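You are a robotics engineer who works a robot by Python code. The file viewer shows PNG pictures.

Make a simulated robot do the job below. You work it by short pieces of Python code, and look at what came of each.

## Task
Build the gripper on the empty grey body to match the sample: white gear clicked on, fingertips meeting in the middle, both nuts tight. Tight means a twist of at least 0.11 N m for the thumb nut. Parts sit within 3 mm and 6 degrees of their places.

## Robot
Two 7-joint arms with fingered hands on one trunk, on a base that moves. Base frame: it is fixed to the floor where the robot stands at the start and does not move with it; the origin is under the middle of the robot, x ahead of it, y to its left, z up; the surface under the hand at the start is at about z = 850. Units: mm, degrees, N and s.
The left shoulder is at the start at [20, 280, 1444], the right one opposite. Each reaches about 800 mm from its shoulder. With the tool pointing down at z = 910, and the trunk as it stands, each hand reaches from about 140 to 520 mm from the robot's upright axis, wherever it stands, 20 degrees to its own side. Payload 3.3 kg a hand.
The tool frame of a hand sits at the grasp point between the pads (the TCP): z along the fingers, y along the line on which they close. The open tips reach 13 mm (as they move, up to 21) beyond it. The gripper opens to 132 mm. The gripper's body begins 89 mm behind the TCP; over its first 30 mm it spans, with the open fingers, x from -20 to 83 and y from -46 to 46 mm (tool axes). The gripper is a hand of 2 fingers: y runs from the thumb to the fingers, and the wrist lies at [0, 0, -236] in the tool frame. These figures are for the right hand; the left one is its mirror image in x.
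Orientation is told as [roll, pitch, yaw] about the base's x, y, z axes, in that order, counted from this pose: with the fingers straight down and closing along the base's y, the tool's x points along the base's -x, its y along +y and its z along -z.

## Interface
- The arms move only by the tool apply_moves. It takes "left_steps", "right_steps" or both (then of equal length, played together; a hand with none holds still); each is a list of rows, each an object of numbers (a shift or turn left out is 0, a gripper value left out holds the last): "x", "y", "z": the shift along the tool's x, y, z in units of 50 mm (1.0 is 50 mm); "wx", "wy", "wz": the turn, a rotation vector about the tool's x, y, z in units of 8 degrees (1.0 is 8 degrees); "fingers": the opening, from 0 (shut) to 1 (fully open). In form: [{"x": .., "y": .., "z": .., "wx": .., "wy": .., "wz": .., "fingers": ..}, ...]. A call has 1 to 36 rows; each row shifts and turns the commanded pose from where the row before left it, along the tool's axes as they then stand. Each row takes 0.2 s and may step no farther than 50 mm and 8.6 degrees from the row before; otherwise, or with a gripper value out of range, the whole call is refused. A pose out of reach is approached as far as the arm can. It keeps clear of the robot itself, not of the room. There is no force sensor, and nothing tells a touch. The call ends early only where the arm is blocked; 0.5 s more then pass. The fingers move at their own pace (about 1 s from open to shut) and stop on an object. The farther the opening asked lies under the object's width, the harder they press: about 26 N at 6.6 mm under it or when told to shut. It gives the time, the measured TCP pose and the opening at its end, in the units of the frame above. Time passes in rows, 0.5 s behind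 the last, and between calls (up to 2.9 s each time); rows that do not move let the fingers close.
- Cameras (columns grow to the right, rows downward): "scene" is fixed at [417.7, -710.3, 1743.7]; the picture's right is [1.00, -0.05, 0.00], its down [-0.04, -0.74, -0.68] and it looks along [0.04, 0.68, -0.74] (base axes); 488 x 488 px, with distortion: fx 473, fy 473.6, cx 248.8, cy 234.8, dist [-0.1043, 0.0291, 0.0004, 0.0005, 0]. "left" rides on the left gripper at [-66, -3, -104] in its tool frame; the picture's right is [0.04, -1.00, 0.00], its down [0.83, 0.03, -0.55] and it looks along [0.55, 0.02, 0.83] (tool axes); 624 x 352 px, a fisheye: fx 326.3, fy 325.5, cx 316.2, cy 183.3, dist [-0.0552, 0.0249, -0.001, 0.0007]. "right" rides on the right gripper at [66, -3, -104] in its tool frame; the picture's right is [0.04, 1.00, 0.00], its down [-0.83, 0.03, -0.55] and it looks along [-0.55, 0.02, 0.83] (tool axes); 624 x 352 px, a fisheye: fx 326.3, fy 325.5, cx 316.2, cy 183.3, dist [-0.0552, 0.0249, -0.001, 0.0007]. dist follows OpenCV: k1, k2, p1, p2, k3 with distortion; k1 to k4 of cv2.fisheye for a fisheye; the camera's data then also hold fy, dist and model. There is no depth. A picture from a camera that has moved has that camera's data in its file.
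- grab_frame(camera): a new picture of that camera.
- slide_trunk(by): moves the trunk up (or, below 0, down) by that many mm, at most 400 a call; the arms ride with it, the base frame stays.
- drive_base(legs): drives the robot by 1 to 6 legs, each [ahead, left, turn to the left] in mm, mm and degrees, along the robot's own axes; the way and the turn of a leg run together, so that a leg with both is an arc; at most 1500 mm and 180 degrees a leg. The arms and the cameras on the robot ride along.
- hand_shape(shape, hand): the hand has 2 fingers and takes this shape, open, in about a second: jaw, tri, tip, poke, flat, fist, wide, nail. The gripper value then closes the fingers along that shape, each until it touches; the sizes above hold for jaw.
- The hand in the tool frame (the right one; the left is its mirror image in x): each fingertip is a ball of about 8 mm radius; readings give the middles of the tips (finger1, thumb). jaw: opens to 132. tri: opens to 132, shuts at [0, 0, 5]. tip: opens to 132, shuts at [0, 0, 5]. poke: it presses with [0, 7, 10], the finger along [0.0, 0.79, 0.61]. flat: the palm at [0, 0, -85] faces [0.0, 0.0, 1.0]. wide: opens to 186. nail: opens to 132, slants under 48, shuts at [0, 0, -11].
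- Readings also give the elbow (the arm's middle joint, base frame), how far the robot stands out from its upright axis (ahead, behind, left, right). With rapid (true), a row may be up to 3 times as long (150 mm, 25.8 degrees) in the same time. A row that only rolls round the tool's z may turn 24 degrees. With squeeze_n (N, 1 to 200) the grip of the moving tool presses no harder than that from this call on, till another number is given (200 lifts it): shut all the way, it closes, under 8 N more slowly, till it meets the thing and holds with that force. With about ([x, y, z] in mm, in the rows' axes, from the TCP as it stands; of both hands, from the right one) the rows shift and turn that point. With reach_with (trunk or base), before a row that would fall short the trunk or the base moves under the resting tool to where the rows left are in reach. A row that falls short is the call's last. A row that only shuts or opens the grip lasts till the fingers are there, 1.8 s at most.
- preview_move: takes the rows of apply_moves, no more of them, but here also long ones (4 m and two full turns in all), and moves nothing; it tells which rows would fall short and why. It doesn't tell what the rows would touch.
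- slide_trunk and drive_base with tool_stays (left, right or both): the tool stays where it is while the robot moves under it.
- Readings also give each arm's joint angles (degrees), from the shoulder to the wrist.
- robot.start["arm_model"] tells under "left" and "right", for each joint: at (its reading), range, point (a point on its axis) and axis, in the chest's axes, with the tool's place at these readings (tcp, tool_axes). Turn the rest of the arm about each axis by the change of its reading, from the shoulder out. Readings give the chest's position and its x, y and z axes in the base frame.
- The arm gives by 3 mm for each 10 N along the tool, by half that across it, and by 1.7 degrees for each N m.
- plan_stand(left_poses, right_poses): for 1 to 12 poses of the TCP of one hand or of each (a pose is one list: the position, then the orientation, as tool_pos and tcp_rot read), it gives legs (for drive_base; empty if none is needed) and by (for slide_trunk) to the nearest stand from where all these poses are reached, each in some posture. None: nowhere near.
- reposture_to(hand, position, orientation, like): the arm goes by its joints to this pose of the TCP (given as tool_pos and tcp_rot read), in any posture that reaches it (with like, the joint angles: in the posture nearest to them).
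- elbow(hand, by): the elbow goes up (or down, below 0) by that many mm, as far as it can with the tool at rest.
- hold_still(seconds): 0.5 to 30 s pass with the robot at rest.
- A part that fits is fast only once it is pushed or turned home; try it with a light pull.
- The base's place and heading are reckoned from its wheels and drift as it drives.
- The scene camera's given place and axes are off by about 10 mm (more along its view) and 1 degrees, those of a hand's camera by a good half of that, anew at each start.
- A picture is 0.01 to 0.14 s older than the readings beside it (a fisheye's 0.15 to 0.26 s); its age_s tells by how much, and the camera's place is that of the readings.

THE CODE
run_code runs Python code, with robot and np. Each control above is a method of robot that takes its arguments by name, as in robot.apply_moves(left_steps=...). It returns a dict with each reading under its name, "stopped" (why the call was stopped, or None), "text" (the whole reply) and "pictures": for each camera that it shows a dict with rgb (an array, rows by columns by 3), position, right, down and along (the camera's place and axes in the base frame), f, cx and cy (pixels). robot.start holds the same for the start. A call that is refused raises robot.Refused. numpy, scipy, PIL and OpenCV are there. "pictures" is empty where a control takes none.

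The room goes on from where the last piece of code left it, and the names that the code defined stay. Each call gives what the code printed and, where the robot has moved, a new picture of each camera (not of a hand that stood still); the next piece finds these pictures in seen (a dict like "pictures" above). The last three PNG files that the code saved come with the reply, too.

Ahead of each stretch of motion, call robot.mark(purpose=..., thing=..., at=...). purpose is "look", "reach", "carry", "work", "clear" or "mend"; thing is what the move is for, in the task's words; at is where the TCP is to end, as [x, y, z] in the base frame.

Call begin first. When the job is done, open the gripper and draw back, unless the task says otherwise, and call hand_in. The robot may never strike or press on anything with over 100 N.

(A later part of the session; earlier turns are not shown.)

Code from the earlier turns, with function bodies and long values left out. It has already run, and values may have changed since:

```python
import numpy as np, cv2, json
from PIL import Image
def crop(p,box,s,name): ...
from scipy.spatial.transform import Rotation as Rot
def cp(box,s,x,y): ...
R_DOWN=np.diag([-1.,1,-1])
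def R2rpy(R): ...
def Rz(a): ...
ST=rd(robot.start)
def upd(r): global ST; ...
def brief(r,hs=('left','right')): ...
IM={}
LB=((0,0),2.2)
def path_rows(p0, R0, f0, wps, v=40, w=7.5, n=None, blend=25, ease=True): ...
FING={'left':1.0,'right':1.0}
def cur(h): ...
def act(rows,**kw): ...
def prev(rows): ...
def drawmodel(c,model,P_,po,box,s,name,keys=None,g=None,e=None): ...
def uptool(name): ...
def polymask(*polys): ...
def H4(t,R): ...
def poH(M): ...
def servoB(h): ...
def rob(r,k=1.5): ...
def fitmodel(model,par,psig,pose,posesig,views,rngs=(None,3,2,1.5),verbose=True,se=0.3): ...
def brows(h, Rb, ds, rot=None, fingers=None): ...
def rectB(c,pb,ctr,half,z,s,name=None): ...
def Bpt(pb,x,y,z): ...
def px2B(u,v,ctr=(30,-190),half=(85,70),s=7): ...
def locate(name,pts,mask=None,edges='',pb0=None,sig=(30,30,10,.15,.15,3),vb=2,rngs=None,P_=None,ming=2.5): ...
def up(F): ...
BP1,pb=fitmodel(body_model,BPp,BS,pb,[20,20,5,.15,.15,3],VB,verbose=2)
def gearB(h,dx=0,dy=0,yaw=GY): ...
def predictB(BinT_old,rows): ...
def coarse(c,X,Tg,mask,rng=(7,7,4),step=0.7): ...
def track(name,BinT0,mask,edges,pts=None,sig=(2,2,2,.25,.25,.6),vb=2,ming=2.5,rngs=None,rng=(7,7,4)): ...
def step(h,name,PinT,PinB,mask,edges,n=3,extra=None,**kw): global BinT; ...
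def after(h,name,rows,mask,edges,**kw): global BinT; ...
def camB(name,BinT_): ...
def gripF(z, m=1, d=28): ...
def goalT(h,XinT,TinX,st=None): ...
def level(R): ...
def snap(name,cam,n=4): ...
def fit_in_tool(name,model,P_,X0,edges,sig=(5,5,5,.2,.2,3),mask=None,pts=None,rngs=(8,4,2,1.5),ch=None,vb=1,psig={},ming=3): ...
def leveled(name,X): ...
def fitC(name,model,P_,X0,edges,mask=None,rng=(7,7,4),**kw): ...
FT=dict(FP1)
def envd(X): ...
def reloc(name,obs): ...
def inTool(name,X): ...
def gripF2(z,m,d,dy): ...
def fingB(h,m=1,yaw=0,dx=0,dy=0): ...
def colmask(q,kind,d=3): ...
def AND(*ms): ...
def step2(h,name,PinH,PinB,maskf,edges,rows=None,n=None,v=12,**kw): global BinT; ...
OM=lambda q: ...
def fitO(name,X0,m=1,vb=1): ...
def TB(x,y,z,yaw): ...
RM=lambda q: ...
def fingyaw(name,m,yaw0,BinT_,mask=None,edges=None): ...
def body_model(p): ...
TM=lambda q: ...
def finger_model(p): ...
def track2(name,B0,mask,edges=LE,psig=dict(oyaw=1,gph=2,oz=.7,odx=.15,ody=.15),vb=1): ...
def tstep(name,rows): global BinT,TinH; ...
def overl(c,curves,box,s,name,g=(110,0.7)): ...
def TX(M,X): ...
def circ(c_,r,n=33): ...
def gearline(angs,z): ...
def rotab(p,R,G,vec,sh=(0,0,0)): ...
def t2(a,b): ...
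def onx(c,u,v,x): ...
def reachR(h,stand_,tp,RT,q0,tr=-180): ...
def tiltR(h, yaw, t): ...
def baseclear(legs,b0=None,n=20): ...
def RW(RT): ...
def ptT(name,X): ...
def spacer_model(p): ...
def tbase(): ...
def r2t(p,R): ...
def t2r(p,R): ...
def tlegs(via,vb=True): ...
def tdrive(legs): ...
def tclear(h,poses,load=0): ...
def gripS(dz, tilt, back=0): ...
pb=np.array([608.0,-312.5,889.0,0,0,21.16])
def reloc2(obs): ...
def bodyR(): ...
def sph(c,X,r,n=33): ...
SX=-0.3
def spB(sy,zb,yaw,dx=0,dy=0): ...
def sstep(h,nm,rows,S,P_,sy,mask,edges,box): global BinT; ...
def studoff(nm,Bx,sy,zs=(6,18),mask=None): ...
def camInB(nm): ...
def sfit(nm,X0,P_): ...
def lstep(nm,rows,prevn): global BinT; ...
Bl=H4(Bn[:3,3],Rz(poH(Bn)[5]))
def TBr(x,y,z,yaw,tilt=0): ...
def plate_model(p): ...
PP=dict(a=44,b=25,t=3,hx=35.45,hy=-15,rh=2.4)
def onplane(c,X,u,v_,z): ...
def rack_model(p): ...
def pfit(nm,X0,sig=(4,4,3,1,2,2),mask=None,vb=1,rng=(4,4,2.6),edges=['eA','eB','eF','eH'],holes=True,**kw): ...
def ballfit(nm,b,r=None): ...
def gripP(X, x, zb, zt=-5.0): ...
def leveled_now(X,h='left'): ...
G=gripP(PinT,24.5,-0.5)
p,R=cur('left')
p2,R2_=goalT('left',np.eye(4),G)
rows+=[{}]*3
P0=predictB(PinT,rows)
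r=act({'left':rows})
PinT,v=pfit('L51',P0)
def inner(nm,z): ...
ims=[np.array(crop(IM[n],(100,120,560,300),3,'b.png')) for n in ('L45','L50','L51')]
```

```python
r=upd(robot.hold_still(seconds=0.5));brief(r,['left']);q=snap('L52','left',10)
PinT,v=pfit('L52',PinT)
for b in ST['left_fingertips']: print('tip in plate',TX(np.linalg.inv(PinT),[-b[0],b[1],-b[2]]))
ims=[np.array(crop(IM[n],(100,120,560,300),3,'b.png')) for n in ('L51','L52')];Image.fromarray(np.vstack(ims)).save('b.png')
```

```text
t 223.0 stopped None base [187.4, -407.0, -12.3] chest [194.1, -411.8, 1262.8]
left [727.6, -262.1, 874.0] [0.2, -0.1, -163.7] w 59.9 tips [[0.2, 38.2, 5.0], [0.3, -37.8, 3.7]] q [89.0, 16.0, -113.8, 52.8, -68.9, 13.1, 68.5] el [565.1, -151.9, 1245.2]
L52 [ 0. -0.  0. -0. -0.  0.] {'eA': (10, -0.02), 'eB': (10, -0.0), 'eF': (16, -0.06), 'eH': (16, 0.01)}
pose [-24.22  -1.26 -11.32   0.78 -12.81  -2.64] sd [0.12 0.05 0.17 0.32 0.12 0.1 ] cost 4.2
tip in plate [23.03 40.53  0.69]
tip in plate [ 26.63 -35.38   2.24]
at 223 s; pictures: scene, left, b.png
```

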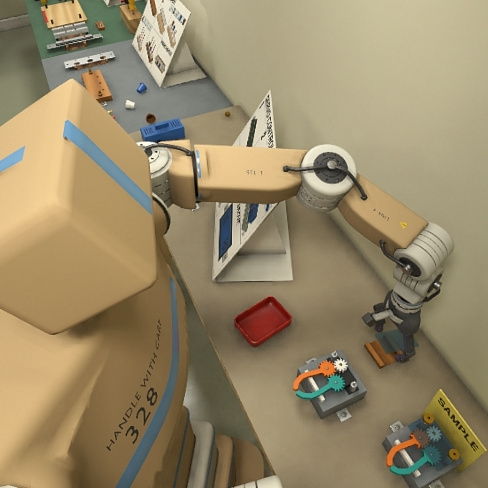

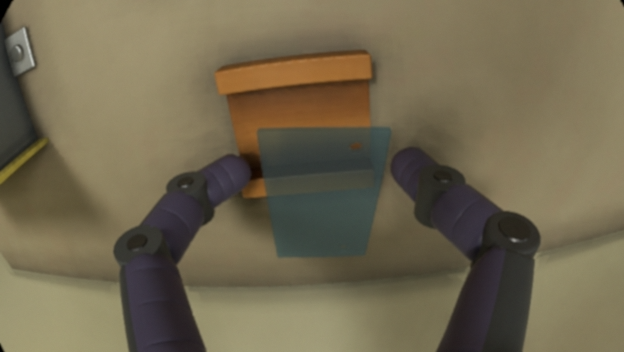

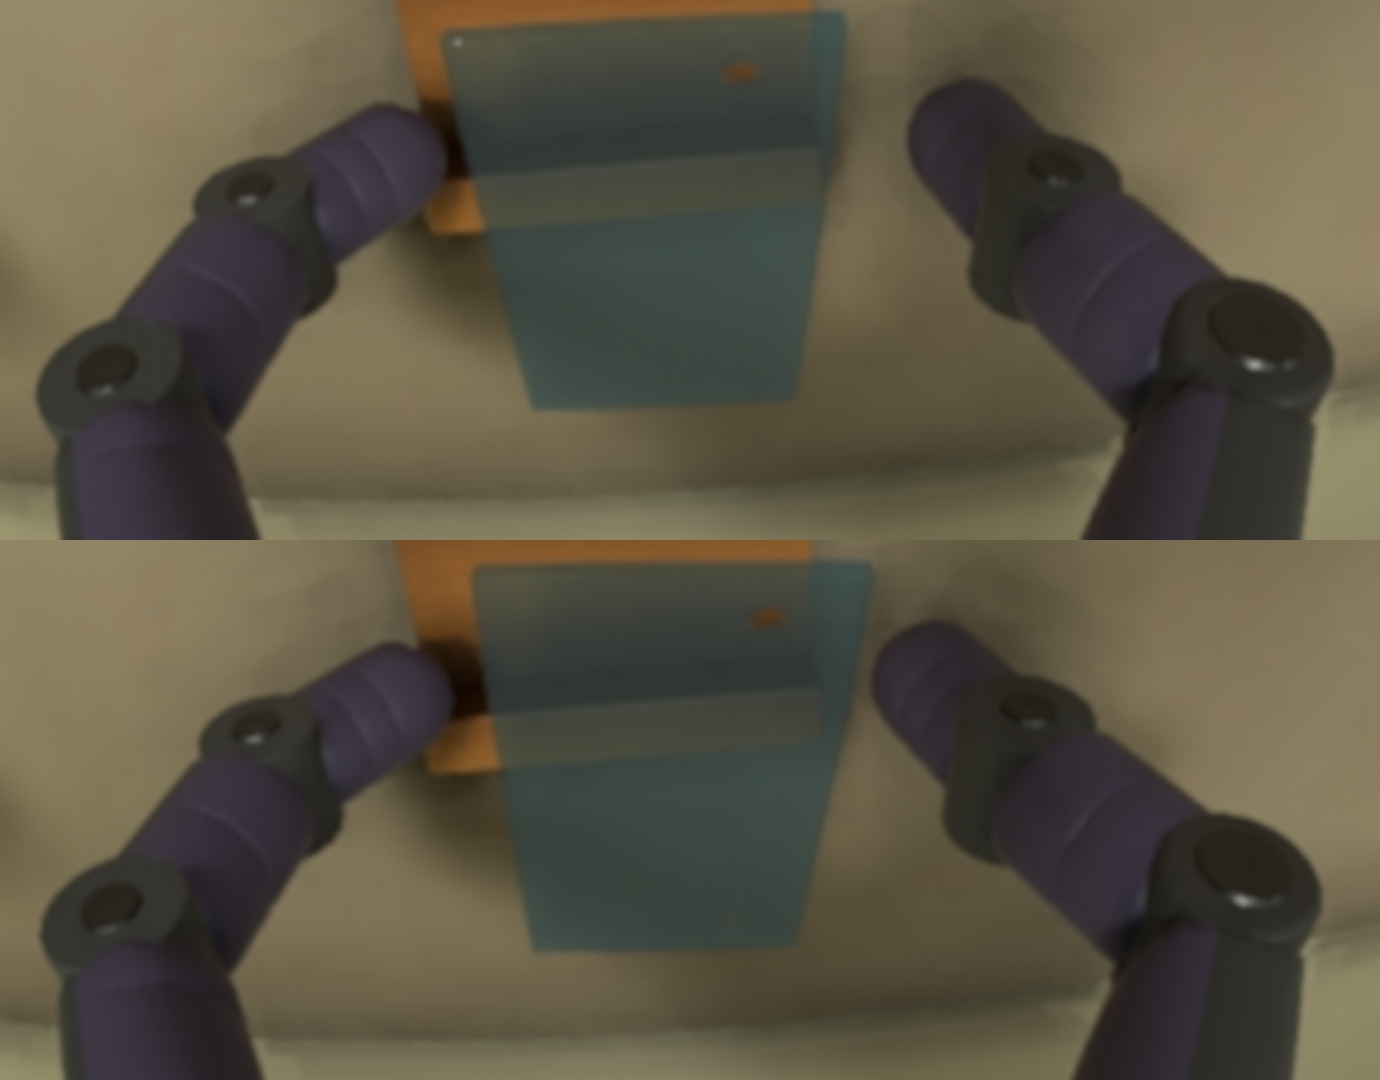

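```python
G=gripP(PinT,24.0,-1.2,zt=-4.5);print(poH(G))
p,R=cur('left');p2,R2_=goalT('left',np.eye(4),G)
rows=path_rows(p,R,FING['left'],[(p2,R2_,None)],n=2,ease=False)[0]+[{}]*3
P0=predictB(PinT,rows)
r=act({'left':rows});q=snap('L53','left',10)
PinT,v=pfit('L53',P0);print(poH(P0))
for b in [(0,38,4.6),(0,-38,4.6)]: print('tip in plate',TX(np.linalg.inv(PinT),[-b[0],b[1],-b[2]]))
drawmodel(v['cf'],plate_model,PP,v['po'],(180,55,460,300),4.5,'a.png',keys=['eA','eB','eF','eH','rA','rB']);
```

```text
[-0.57 -2.31 -2.67 -0.2   0.09 -2.68]
t 224.0 stopped None base [187.4, -406.9, -12.3] chest [194.1, -411.8, 1262.8]
left [726.0, -257.8, 871.7] [-0.2, 0.2, -166.5] w 60.0 tips [[0.2, 38.2, 5.0], [0.3, -37.8, 3.7]] q [89.0, 16.4, -114.4, 53.8, -68.3, 12.7, 66.2] el [560.1, -144.4, 1243.1]
L53 [ 0.  0.  0. -0.  0. -0.] {'eA': (10, -0.04), 'eB': (10, -0.04), 'eF': (16, -0.06), 'eH': (16, 0.04)}
pose [-23.79   0.8   -8.86   1.16 -13.07   0.18] sd [0.12 0.05 0.16 0.31 0.11 0.09] cost 3.9
[-23.66  -0.02  -8.69   0.99 -12.9   -0.  ]
tip in plate [24.25 37.09 -2.01]
tip in plate [ 24.01 -38.89  -0.42]
at 224 s; pictures: scene, left, a.png
```

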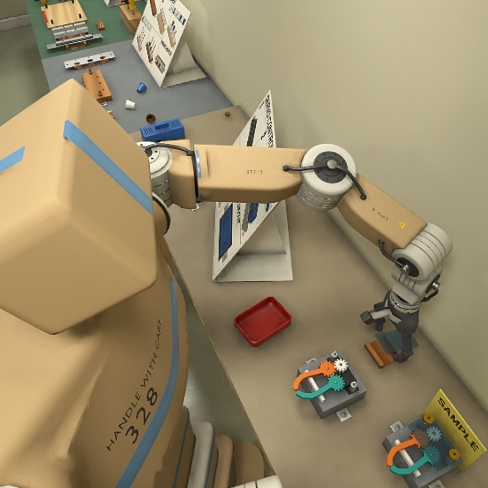

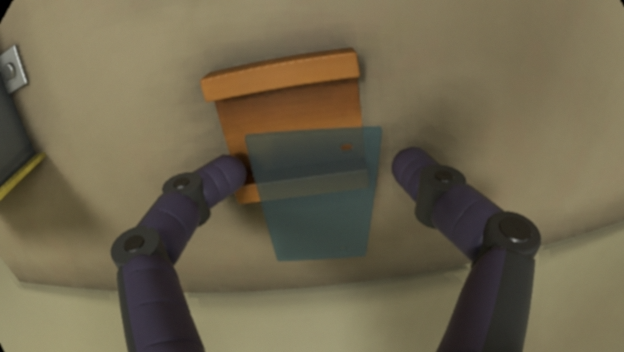

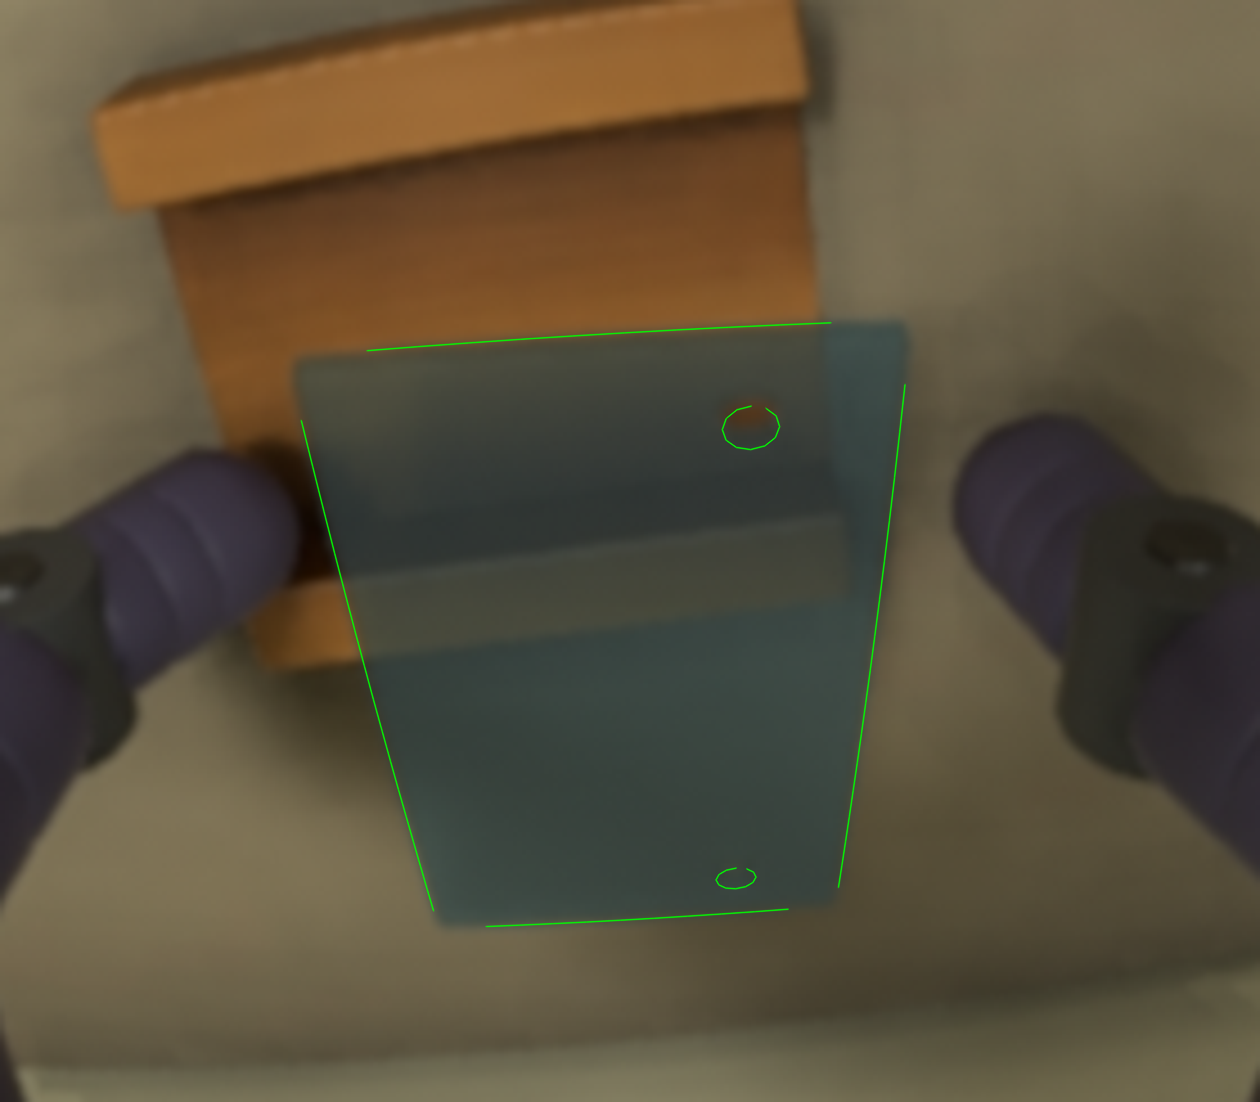

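```python
Rt=cur('left')[1]@R_DOWN
rows=brows('left',Rt,[(0,0.8,0.3,1.4,0,0)])+[{},{}]+[{'fingers':0.0}]+[{}]*4
P0=predictB(PinT,rows)
r=act({'left':rows},squeeze_n=5);q=snap('L54','left',10)
PinT,v=pfit('L54',P0,sig=(4,4,3,3,4,3));print(poH(P0))
for b in ST['left_fingertips']: print('tip in plate',TX(np.linalg.inv(PinT),[-b[0],b[1],-b[2]]))
drawmodel(v['cf'],plate_model,PP,v['po'],(180,55,460,300),4.5,'a.png',keys=['eA','eB','eF','eH','rA','rB']);
```

```text
t 226.3 stopped None base [187.4, -406.9, -12.3] chest [194.1, -411.7, 1262.8]
left [726.1, -258.5, 872.5] [1.3, 0.2, -166.6] w 45.5 tips [[-0.5, 31.0, 5.1], [-0.1, -30.9, 5.2]] q [89.0, 17.9, -113.5, 55.4, -67.5, 12.3, 66.3] el [558.8, -138.2, 1247.3]
L54 [ 0.  0.  0. -0.  0. -0.] {'eA': (10, 0.01), 'eB': (10, -0.0), 'eF': (13, 0.09), 'eH': (13, 0.0)}
pose [-23.22  -0.23  -9.88   0.05 -12.76   0.48] sd [0.14 0.06 0.2  0.35 0.13 0.1 ] cost 4.2
[-23.79  -0.22  -9.15  -0.28 -13.06   0.51]
tip in plate [24.44 31.03 -0.66]
tip in plate [ 23.52 -30.86  -0.51]
at 226 s; pictures: scene, left, a.png
```

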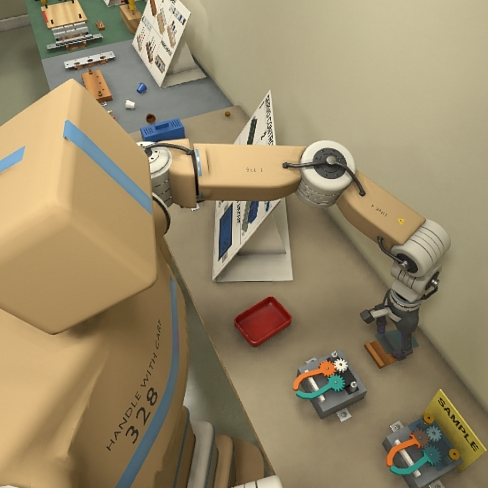

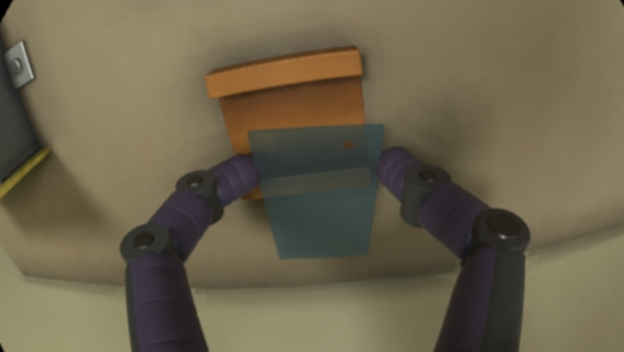

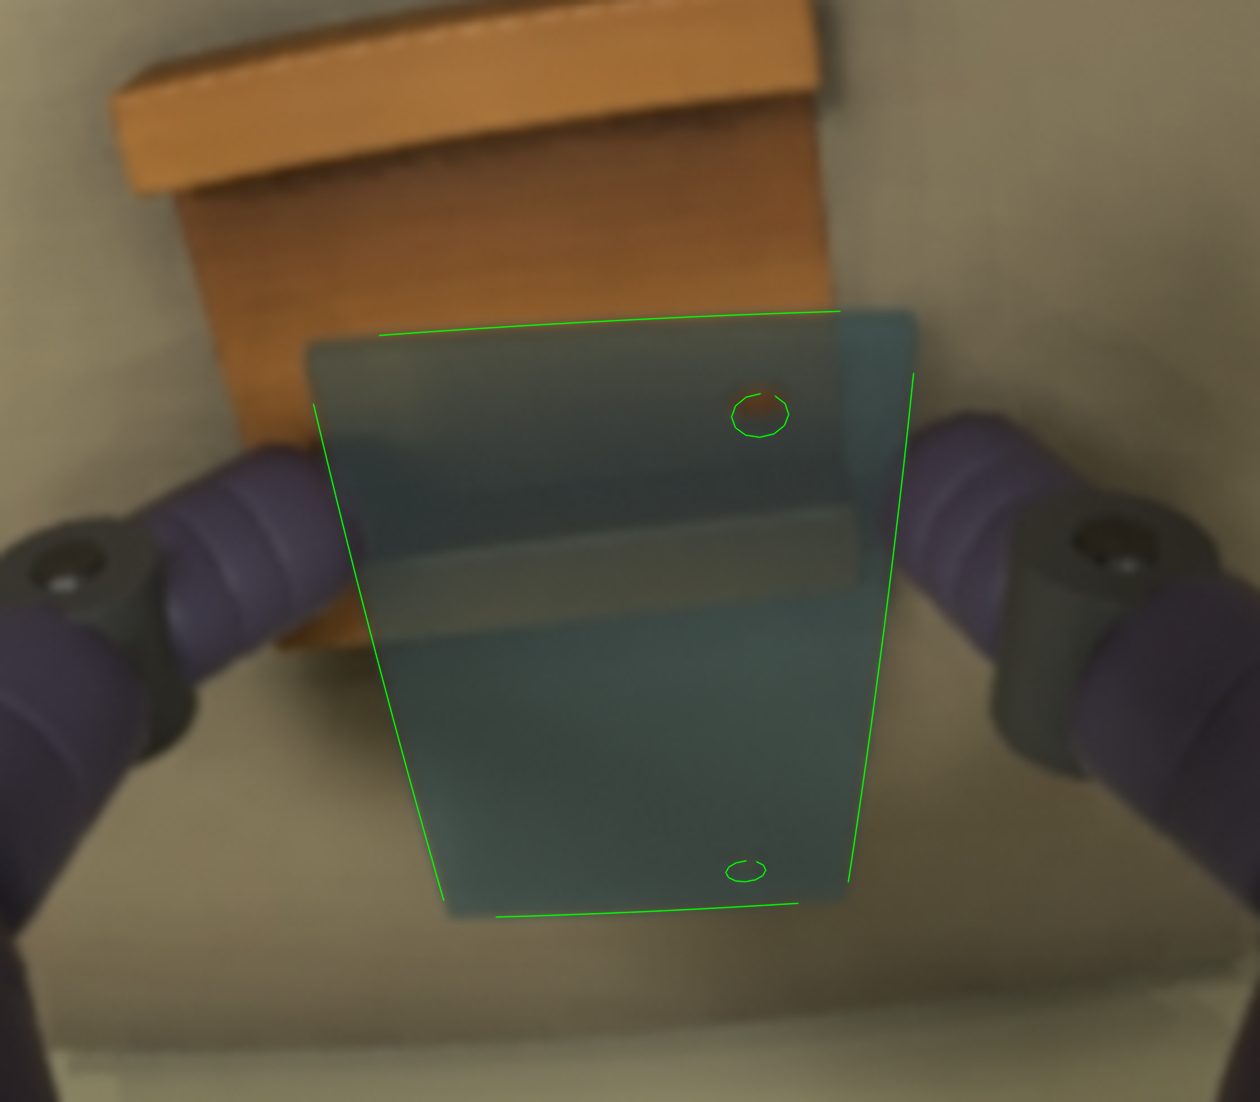

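```python
robot.mark(purpose='carry',thing='plate',at=list(TX(Bl,[-12,24,35])))
rows=[{}]+brows('left',np.eye(3),[(0,0,3),(0,0,5),(0,0,5)])+[{}]*3
r=act({'left':rows},squeeze_n=9);q=snap('L55','left',10)
PinT,v=pfit('L55',PinT,sig=(4,4,3,3,6,3))
for b in ST['left_fingertips']: print('tip in plate',TX(np.linalg.inv(PinT),[-b[0],b[1],-b[2]]))
drawmodel(v['cf'],plate_model,PP,v['po'],(180,55,460,300),4.5,'a.png',keys=['eA','eB','eF','eH','rA','rB']);
```

```text
t 227.8 stopped None base [187.4, -407.0, -12.3] chest [194.8, -411.1, 1264.0]
left [726.2, -259.1, 885.3] [1.3, 0.1, -166.6] w 45.4 tips [[-0.5, 31.0, 5.1], [0.8, -30.1, 4.0]] q [91.3, 18.4, -115.4, 58.0, -67.0, 13.8, 68.4] el [561.5, -136.2, 1254.6]
L55 [-0. -0. -0.  0.  0. -0.] {'eA': (10, -0.01), 'eB': (10, 0.0), 'eF': (12, -0.01), 'eH': (13, -0.09)}
pose [-22.93   0.06 -10.94  -0.11 -16.03   0.59] sd [0.15 0.06 0.21 0.33 0.13 0.12] cost 3.1
tip in plate [24.43 30.7  -0.88]
tip in plate [ 22.88 -30.39   0.59]
at 228 s; pictures: scene, left, a.png
```

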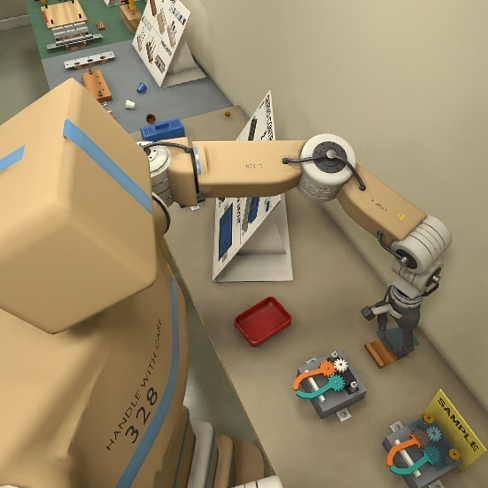

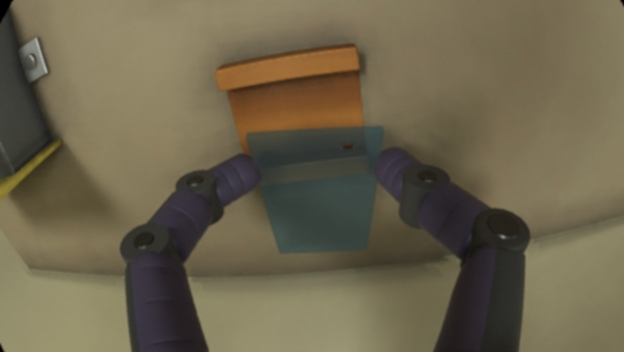

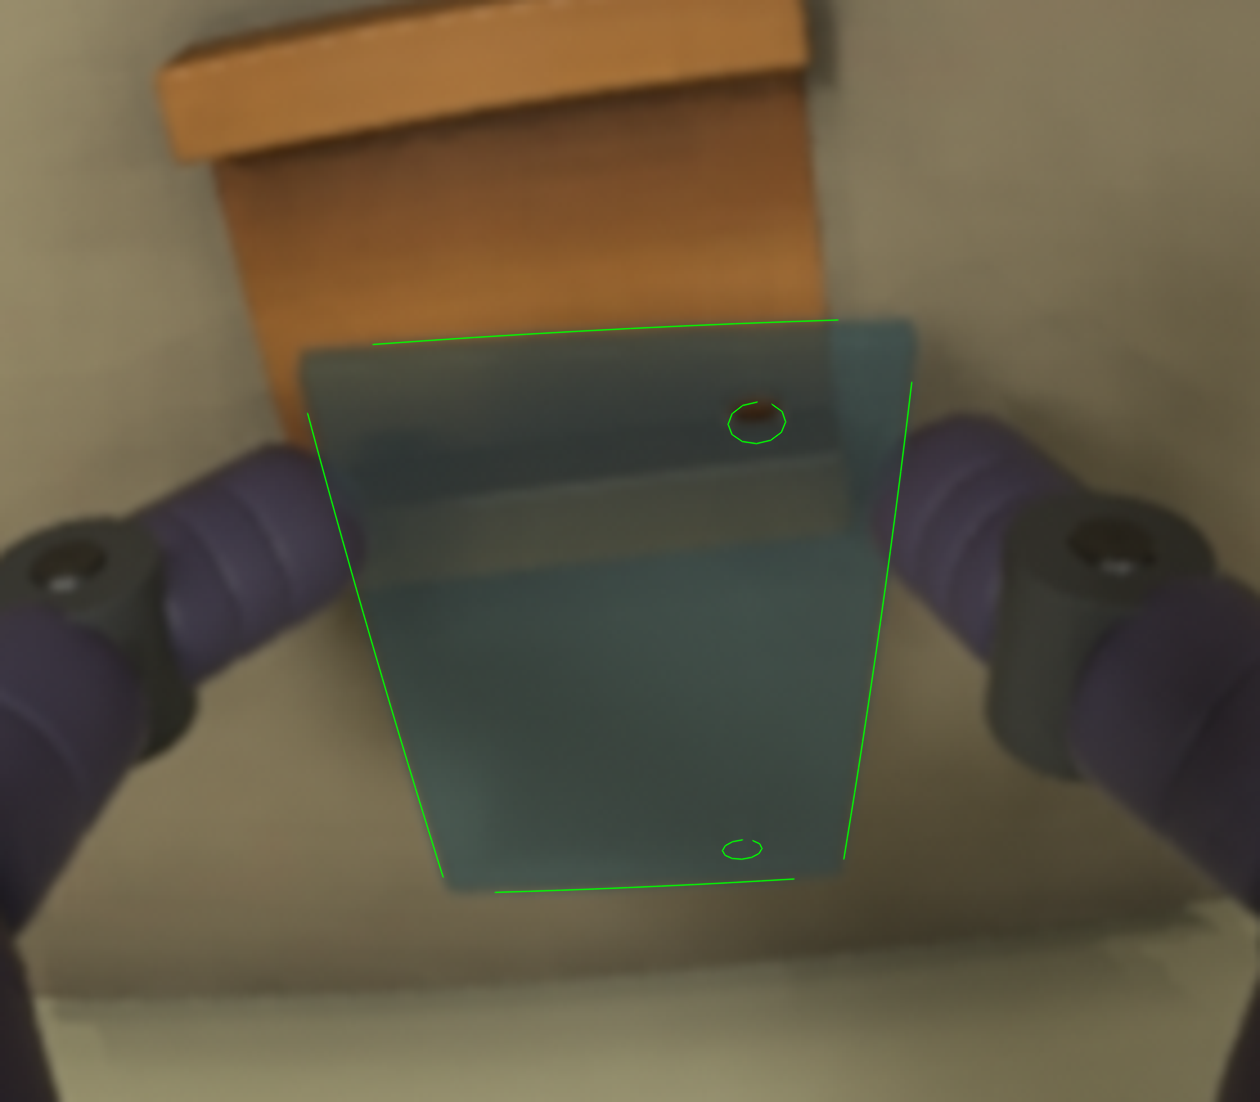

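```python
rows=[{},{}]+brows('left',np.eye(3),[(0,0,4),(0,0,6)])+[{}]*3
r=act({'left':rows},squeeze_n=15);q=snap('L56','left',10)
PinT,v=pfit('L56',PinT,sig=(4,4,3,3,6,3))
for b in ST['left_fingertips']: print('tip in plate',TX(np.linalg.inv(PinT),[-b[0],b[1],-b[2]]))
drawmodel(v['cf'],plate_model,PP,v['po'],(180,55,460,300),4.5,'a.png',keys=['eA','eB','eF','eH','rA','rB']);
```

```text
t 229.3 stopped None base [187.4, -406.9, -12.3] chest [194.8, -411.1, 1264.0]
left [727.1, -260.8, 895.2] [1.3, 0.2, -166.6] w 45.1 tips [[-0.5, 31.0, 5.1], [0.8, -30.1, 4.0]] q [92.5, 18.5, -115.0, 58.5, -68.2, 14.2, 68.4] el [560.6, -135.6, 1261.7]
L56 [ 0.  0. -0.  0. -0. -0.] {'eA': (10, -0.01), 'eB': (10, -0.0), 'eF': (12, -0.09), 'eH': (13, 0.01)}
pose [-22.95   0.07 -10.9   -0.28 -16.1    0.56] sd [0.15 0.06 0.22 0.34 0.13 0.12] cost 3.8
tip in plate [24.43 30.71 -0.86]
tip in plate [ 22.91 -30.39   0.42]
at 229 s; pictures: scene, left, a.png
```

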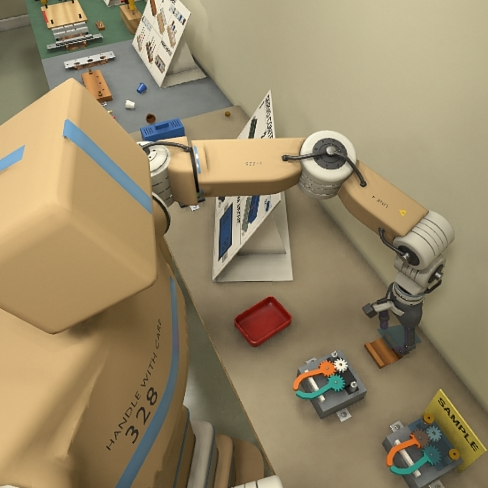

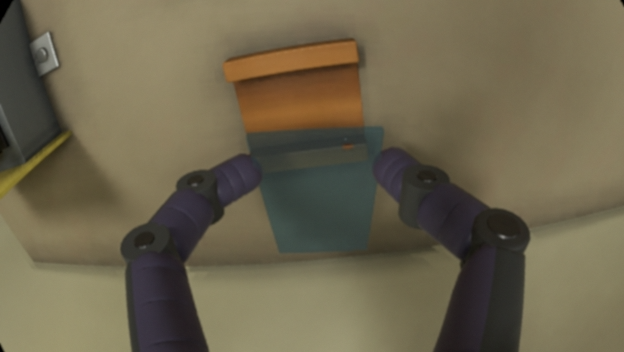

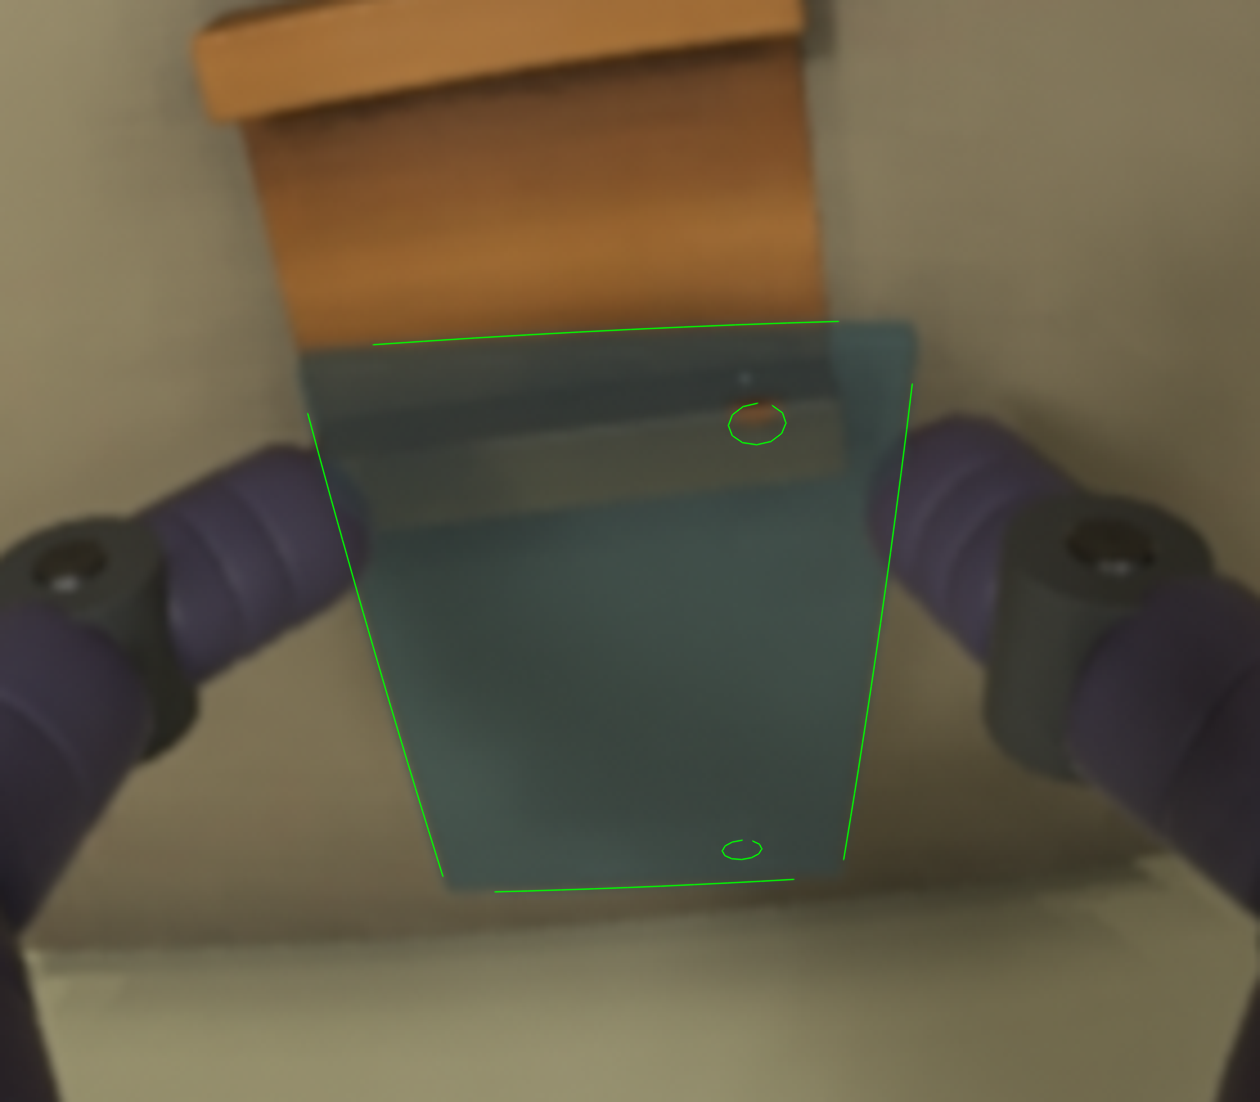

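```python
def plB(zt,dx=0,dy=0,yaw=0): return H4([0+PP['hy']+dx,dy,zt],Rz(90+yaw))
G=Bl@plB(51)@np.linalg.inv(PinT);p2,R2_=G[:3,3],G[:3,:3]@R_DOWN;print(p2,R2rpy(R2_))
Gm=Bl@H4([118,22,48],Rz(150))@np.linalg.inv(PinT);Gm2=Bl@H4([40,8,64],Rz(105))@np.linalg.inv(PinT)
p,R=cur('left')
rows,poses=path_rows(p,R,0,[(Gm[:3,3],Gm[:3,:3]@R_DOWN,None),(Gm2[:3,3],Gm2[:3,:3]@R_DOWN,None),(p2,R2_,None)],v=20,w=6,blend=15);rows+=[{}]*3
for a,b in poses:
    Cn=TX(np.linalg.inv(Bl)@H4(a,b@R_DOWN)@PinT,[[sx*43.8,sy*24.9,-3] for sx in(1,-1) for sy in(1,-1)]);print(np.round(Cn[:,0].min()),np.round(Cn[:,0].max()),np.round(Cn[:,2].min()),end=' | ')
print(len(rows),tclear('left',poses))
if prev({'left':rows}):
    r=act({'left':rows});q=snap('L57','left',10);crop(q,(0,0,624,352),2.2,'a.png')
```

```text
[ 587.39 -311.91  945.56] [  0.13  16.1  108.73]
111.0 201.0 -16.0 | 103.0 196.0 -5.0 | 93.0 190.0 8.0 | 84.0 183.0 21.0 | 75.0 175.0 34.0 | 66.0 167.0 44.0 | 57.0 157.0 47.0 | 48.0 146.0 49.0 | 40.0 135.0 52.0 | 32.0 123.0 54.0 | 24.0 111.0 56.0 | 16.0 98.0 58.0 | 9.0 84.0 60.0 | -2.0 66.0 59.0 | -17.0 43.0 54.0 | -31.0 22.0 50.0 | -37.0 13.0 48.0 | 20 {'poster': 112, 'wall': 42, 'sign': 90}
every row is in reach
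left fingertips at the last pose, as now bent (base frame): [[557.0, -322.0, 940.0], [615.0, -302.0, 941.0]]
t 234.0 stopped None base [187.4, -407.0, -12.3] chest [193.4, -412.5, 1265.3]
left [586.5, -311.2, 942.2] [0.1, 16.2, 108.4] w 45.1 tips [[-0.5, 31.0, 5.1], [0.8, -30.1, 4.0]] q [102.0, 37.5, -113.5, 119.1, -56.0, -5.8, 19.9] el [542.1, -41.8, 1303.2]
at 234 s; pictures: scene, left, a.png
```

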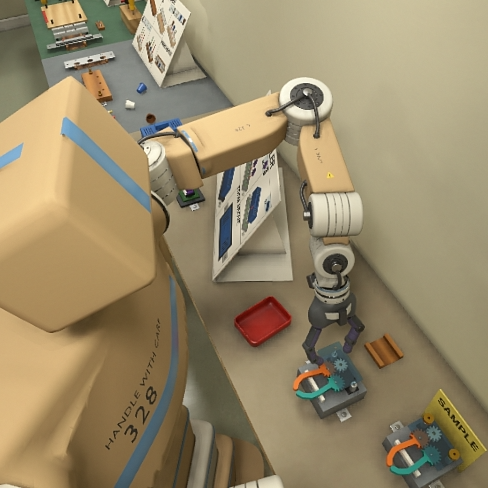

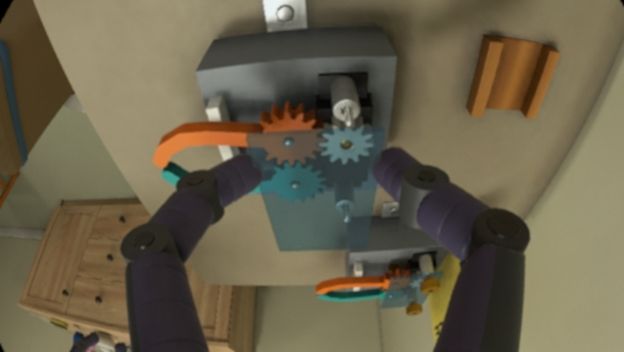

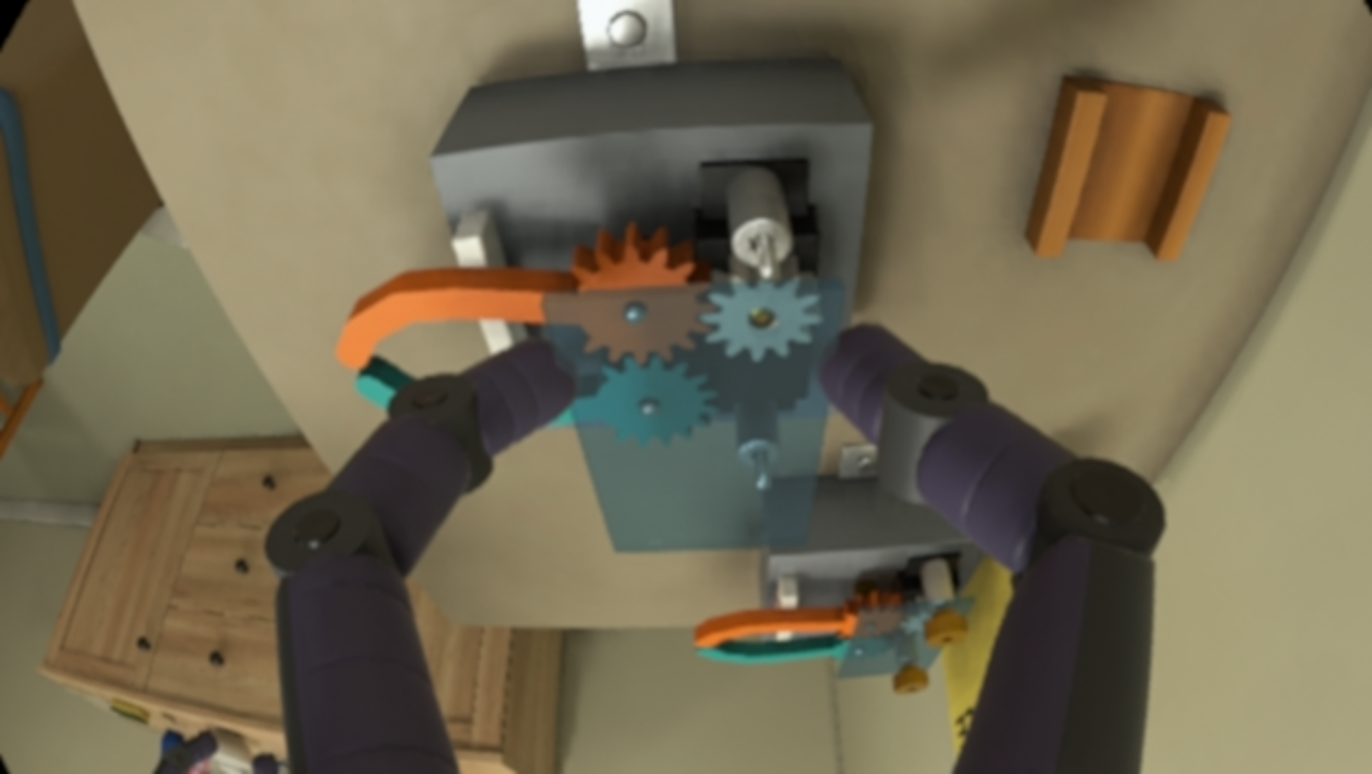

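```python
_bm4=body_model
def body_model(p):
    P_,cu=_bm4(p)
    P_['p2']=np.array([p['bx'],-p['by'],22.3])
    if 'tyaw' in p:
        _,fc=finger_model(FT);Ro=Rz(p['tyaw']);o=np.array([p['bx'],-p['by'],p['oz']]);cu['tt']=(fc['teeth'][0]@Ro.T+o,fc['teeth'][1]@Ro.T)
    return P_,cu
BP1.update(tyaw=-0.35)
LJ=polymask([(118,352),(118,240),(150,220),(176,180),(215,165),(245,150),(265,170),(255,188),(225,205),(228,220),(188,265),(212,352)],[(372,160),(392,144),(420,162),(450,170),(455,190),(530,220),(528,352),(430,352),(462,258),(400,228),(398,200)])
pts={'cbl':cp(*LB,872,122),'cfl':cp(*LB,431,156),'dbl':cp(*LB,838,58),'dfl':cp(*LB,470,87),'g':cp(*LB,762,316),'p1':cp(*LB,634,313),'p2':cp(*LB,649,407),'s1':cp(*LB,767,269),'s2':cp(*LB,763,484)}
LE3='front left back dl gear ot tt oa'
po,BinT,vv=locate('L57',pts,LJ,LE3,pb0=pb)
Pn,v=pfit('L57',PinT,sig=(1,1,1,1,3,1),mask=LJ,rng=(.01,.01,.01),rngs=(4,2,1.5,1.5))
def pshow(nm,Bx,Px,box=(230,90,400,265),s=6):
    c=uptool(nm);M=np.linalg.inv(Bx)@Px;C,cu=plate_model(PP)
    print('plate in body',poH(M),'\nhole A bottom - stud 1',TX(M,C['hA']-[0,0,3])-[SX,BP1['sy'],0],'hole B bottom - stud 2',TX(M,C['hB']-[0,0,3])-[SX,-BP1['sy'],0])
    overl(c,[(TX(Px,cu[k][0]),'lime') for k in cu]+[(sph(c,TX(Bx,[SX,sy*BP1['sy'],33]),2),'red') for sy in(1,-1)],box,s,'a.png',g=(240,.9))
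pshow('L57',BinT,Pn)
drawmodel(vv['cf'],body_model,BP1,po,(150,10,430,240),4.0,'b.png',keys=LE3.split());
for sy in(1,-1): studoff('L57',BinT,sy,(26,32))
```

```text
L57 [ 0. -0.  0.  0. -0. -0.] {'.cbl': [1.1, 1.3], '.cfl': [-1.4, -0.2], '.dbl': [1.1, 0.6], '.dfl': [-0.5, -0.8], '.g': [-0.1, 0.9], '.p1': [0.4, 1.4], '.p2': [0.1, 1.8], '.s1': [2.6, 3.0], '.s2': [0.4, 1.9], 'front': (5, 0.26), 'left': (10, -0.28), 'back': (6, 0.28), 'dl': (10, -0.09), 'gear': (83, -0.32), 'ot': (74, 0.1), 'tt': (68, 0.02), 'oa': (8, 0.1)}
pose [ 608.54 -311.58  889.     -0.23    0.19   21.5 ] sd [0.04 0.1  0.11 0.08 0.09 0.07] cost 125.2
L57 [ 0. -0.  0.  0.  0.  0.] {'eA': (9, 0.09), 'eB': (10, -0.04), 'eF': (11, -0.0), 'eH': (13, 0.1)}
pose [-23.04   0.12 -11.55  -0.58 -17.21   0.56] sd [0.15 0.06 0.21 0.32 0.12 0.12] cost 4.2
plate in body [-14.8    0.64  48.49  -0.53  -1.26  90.15] 
hole A bottom - stud 1 [-2.42  0.71 46.38] hole B bottom - stud 2 [-2.23  0.77 44.82]
stud edges [-0.17  0.17] offset [-0. -0.  0.]
stud edges [-1.04  0.96] offset [ 0.04  0.   -0.  ]
at 234 s; pictures: a.png, b.png
```

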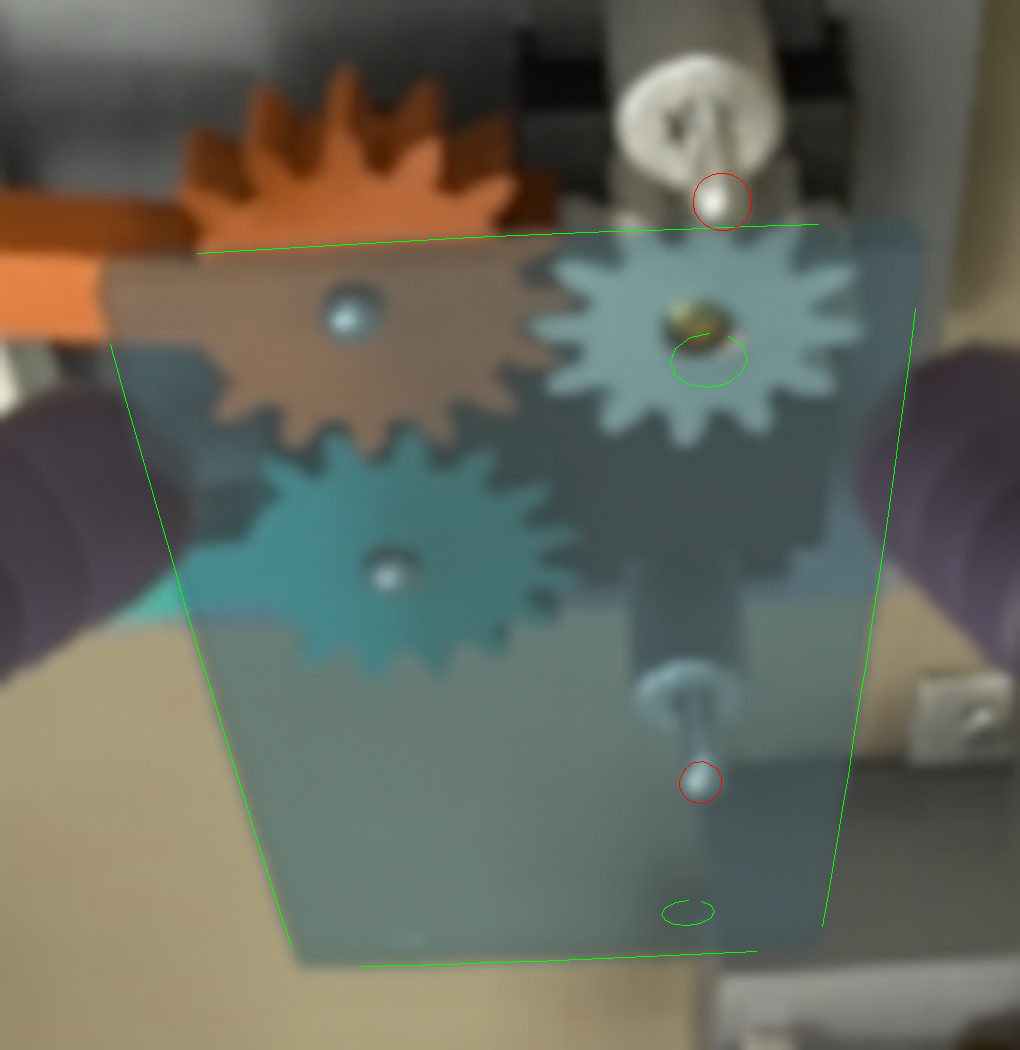

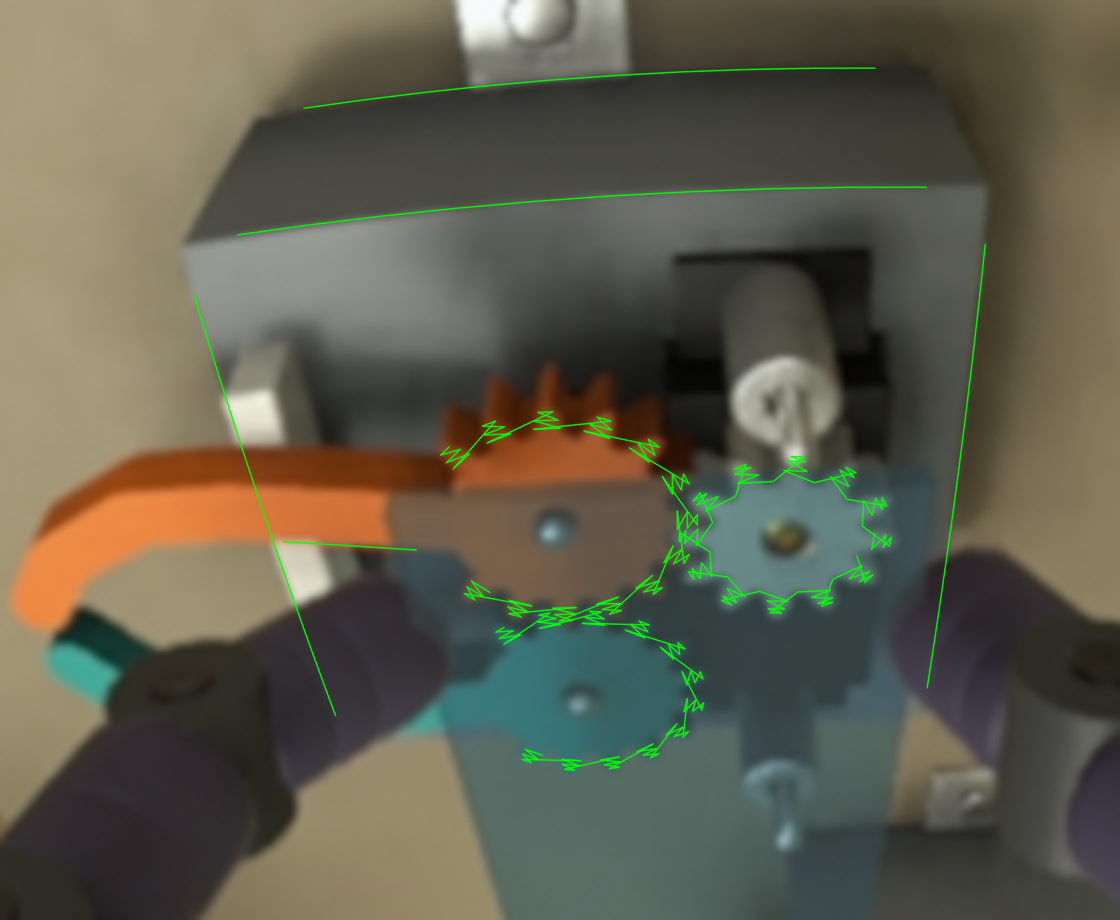

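```python
PinT=Pn
def pstep(nm,ds,extra=3):
    global BinT,PinT
    Rb=cur('left')[1]@R_DOWN@BinT[:3,:3]
    rows=brows('left',Rb,ds)+[{}]*extra
    r=act({'left':rows});q=snap(nm,'left',10);B0=predictB(BinT,rows);BinT,vv=track(nm,B0,LJ,LE3,vb=1,rng=(4,4,2.6))
    print('error',(np.linalg.inv(BinT)-np.linalg.inv(B0))[:3,3])
    PinT,v=pfit(nm,PinT,sig=(1,1,1,1,3,1),mask=LJ,rng=(.01,.01,.01),rngs=(4,2,1.5,1.5))
    pshow(nm,BinT,PinT)
pstep('L58',[(0.8,-0.3,-2.2),(0.9,-0.3,-3),(0.6,-0.1,-2.2)])
```

```text
t 235.3 stopped None base [187.4, -406.9, -12.3] chest [193.4, -412.5, 1265.3]
left [588.2, -311.5, 934.9] [0.1, 16.2, 108.4] w 45.1 tips [[-0.5, 31.0, 5.1], [0.8, -30.1, 4.0]] q [100.9, 37.4, -113.9, 118.3, -55.4, -6.5, 18.9] el [541.7, -41.6, 1299.1]
pose [-11.89 -12.18 -51.22  16.    -0.13 -89.67] sd [0.08 0.04 0.13 0.09 0.11 0.06] cost 88.4
error [0.22 0.36 0.1 ]
L58 [-0. -0. -0. -0.  0.  0.] {'eA': (10, 0.05), 'eB': (10, -0.01), 'eF': (12, -0.1), 'eH': (13, 0.0)}
pose [-22.87   0.12 -11.37  -0.54 -17.31   0.57] sd [0.16 0.06 0.22 0.33 0.12 0.12] cost 8.3
plate in body [-12.28   0.51  41.34  -0.34  -1.31  90.19] 
hole A bottom - stud 1 [ 0.07  0.58 39.23] hole B bottom - stud 2 [ 0.31  0.65 37.6 ]
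at 235 s; pictures: scene, left, a.png
```

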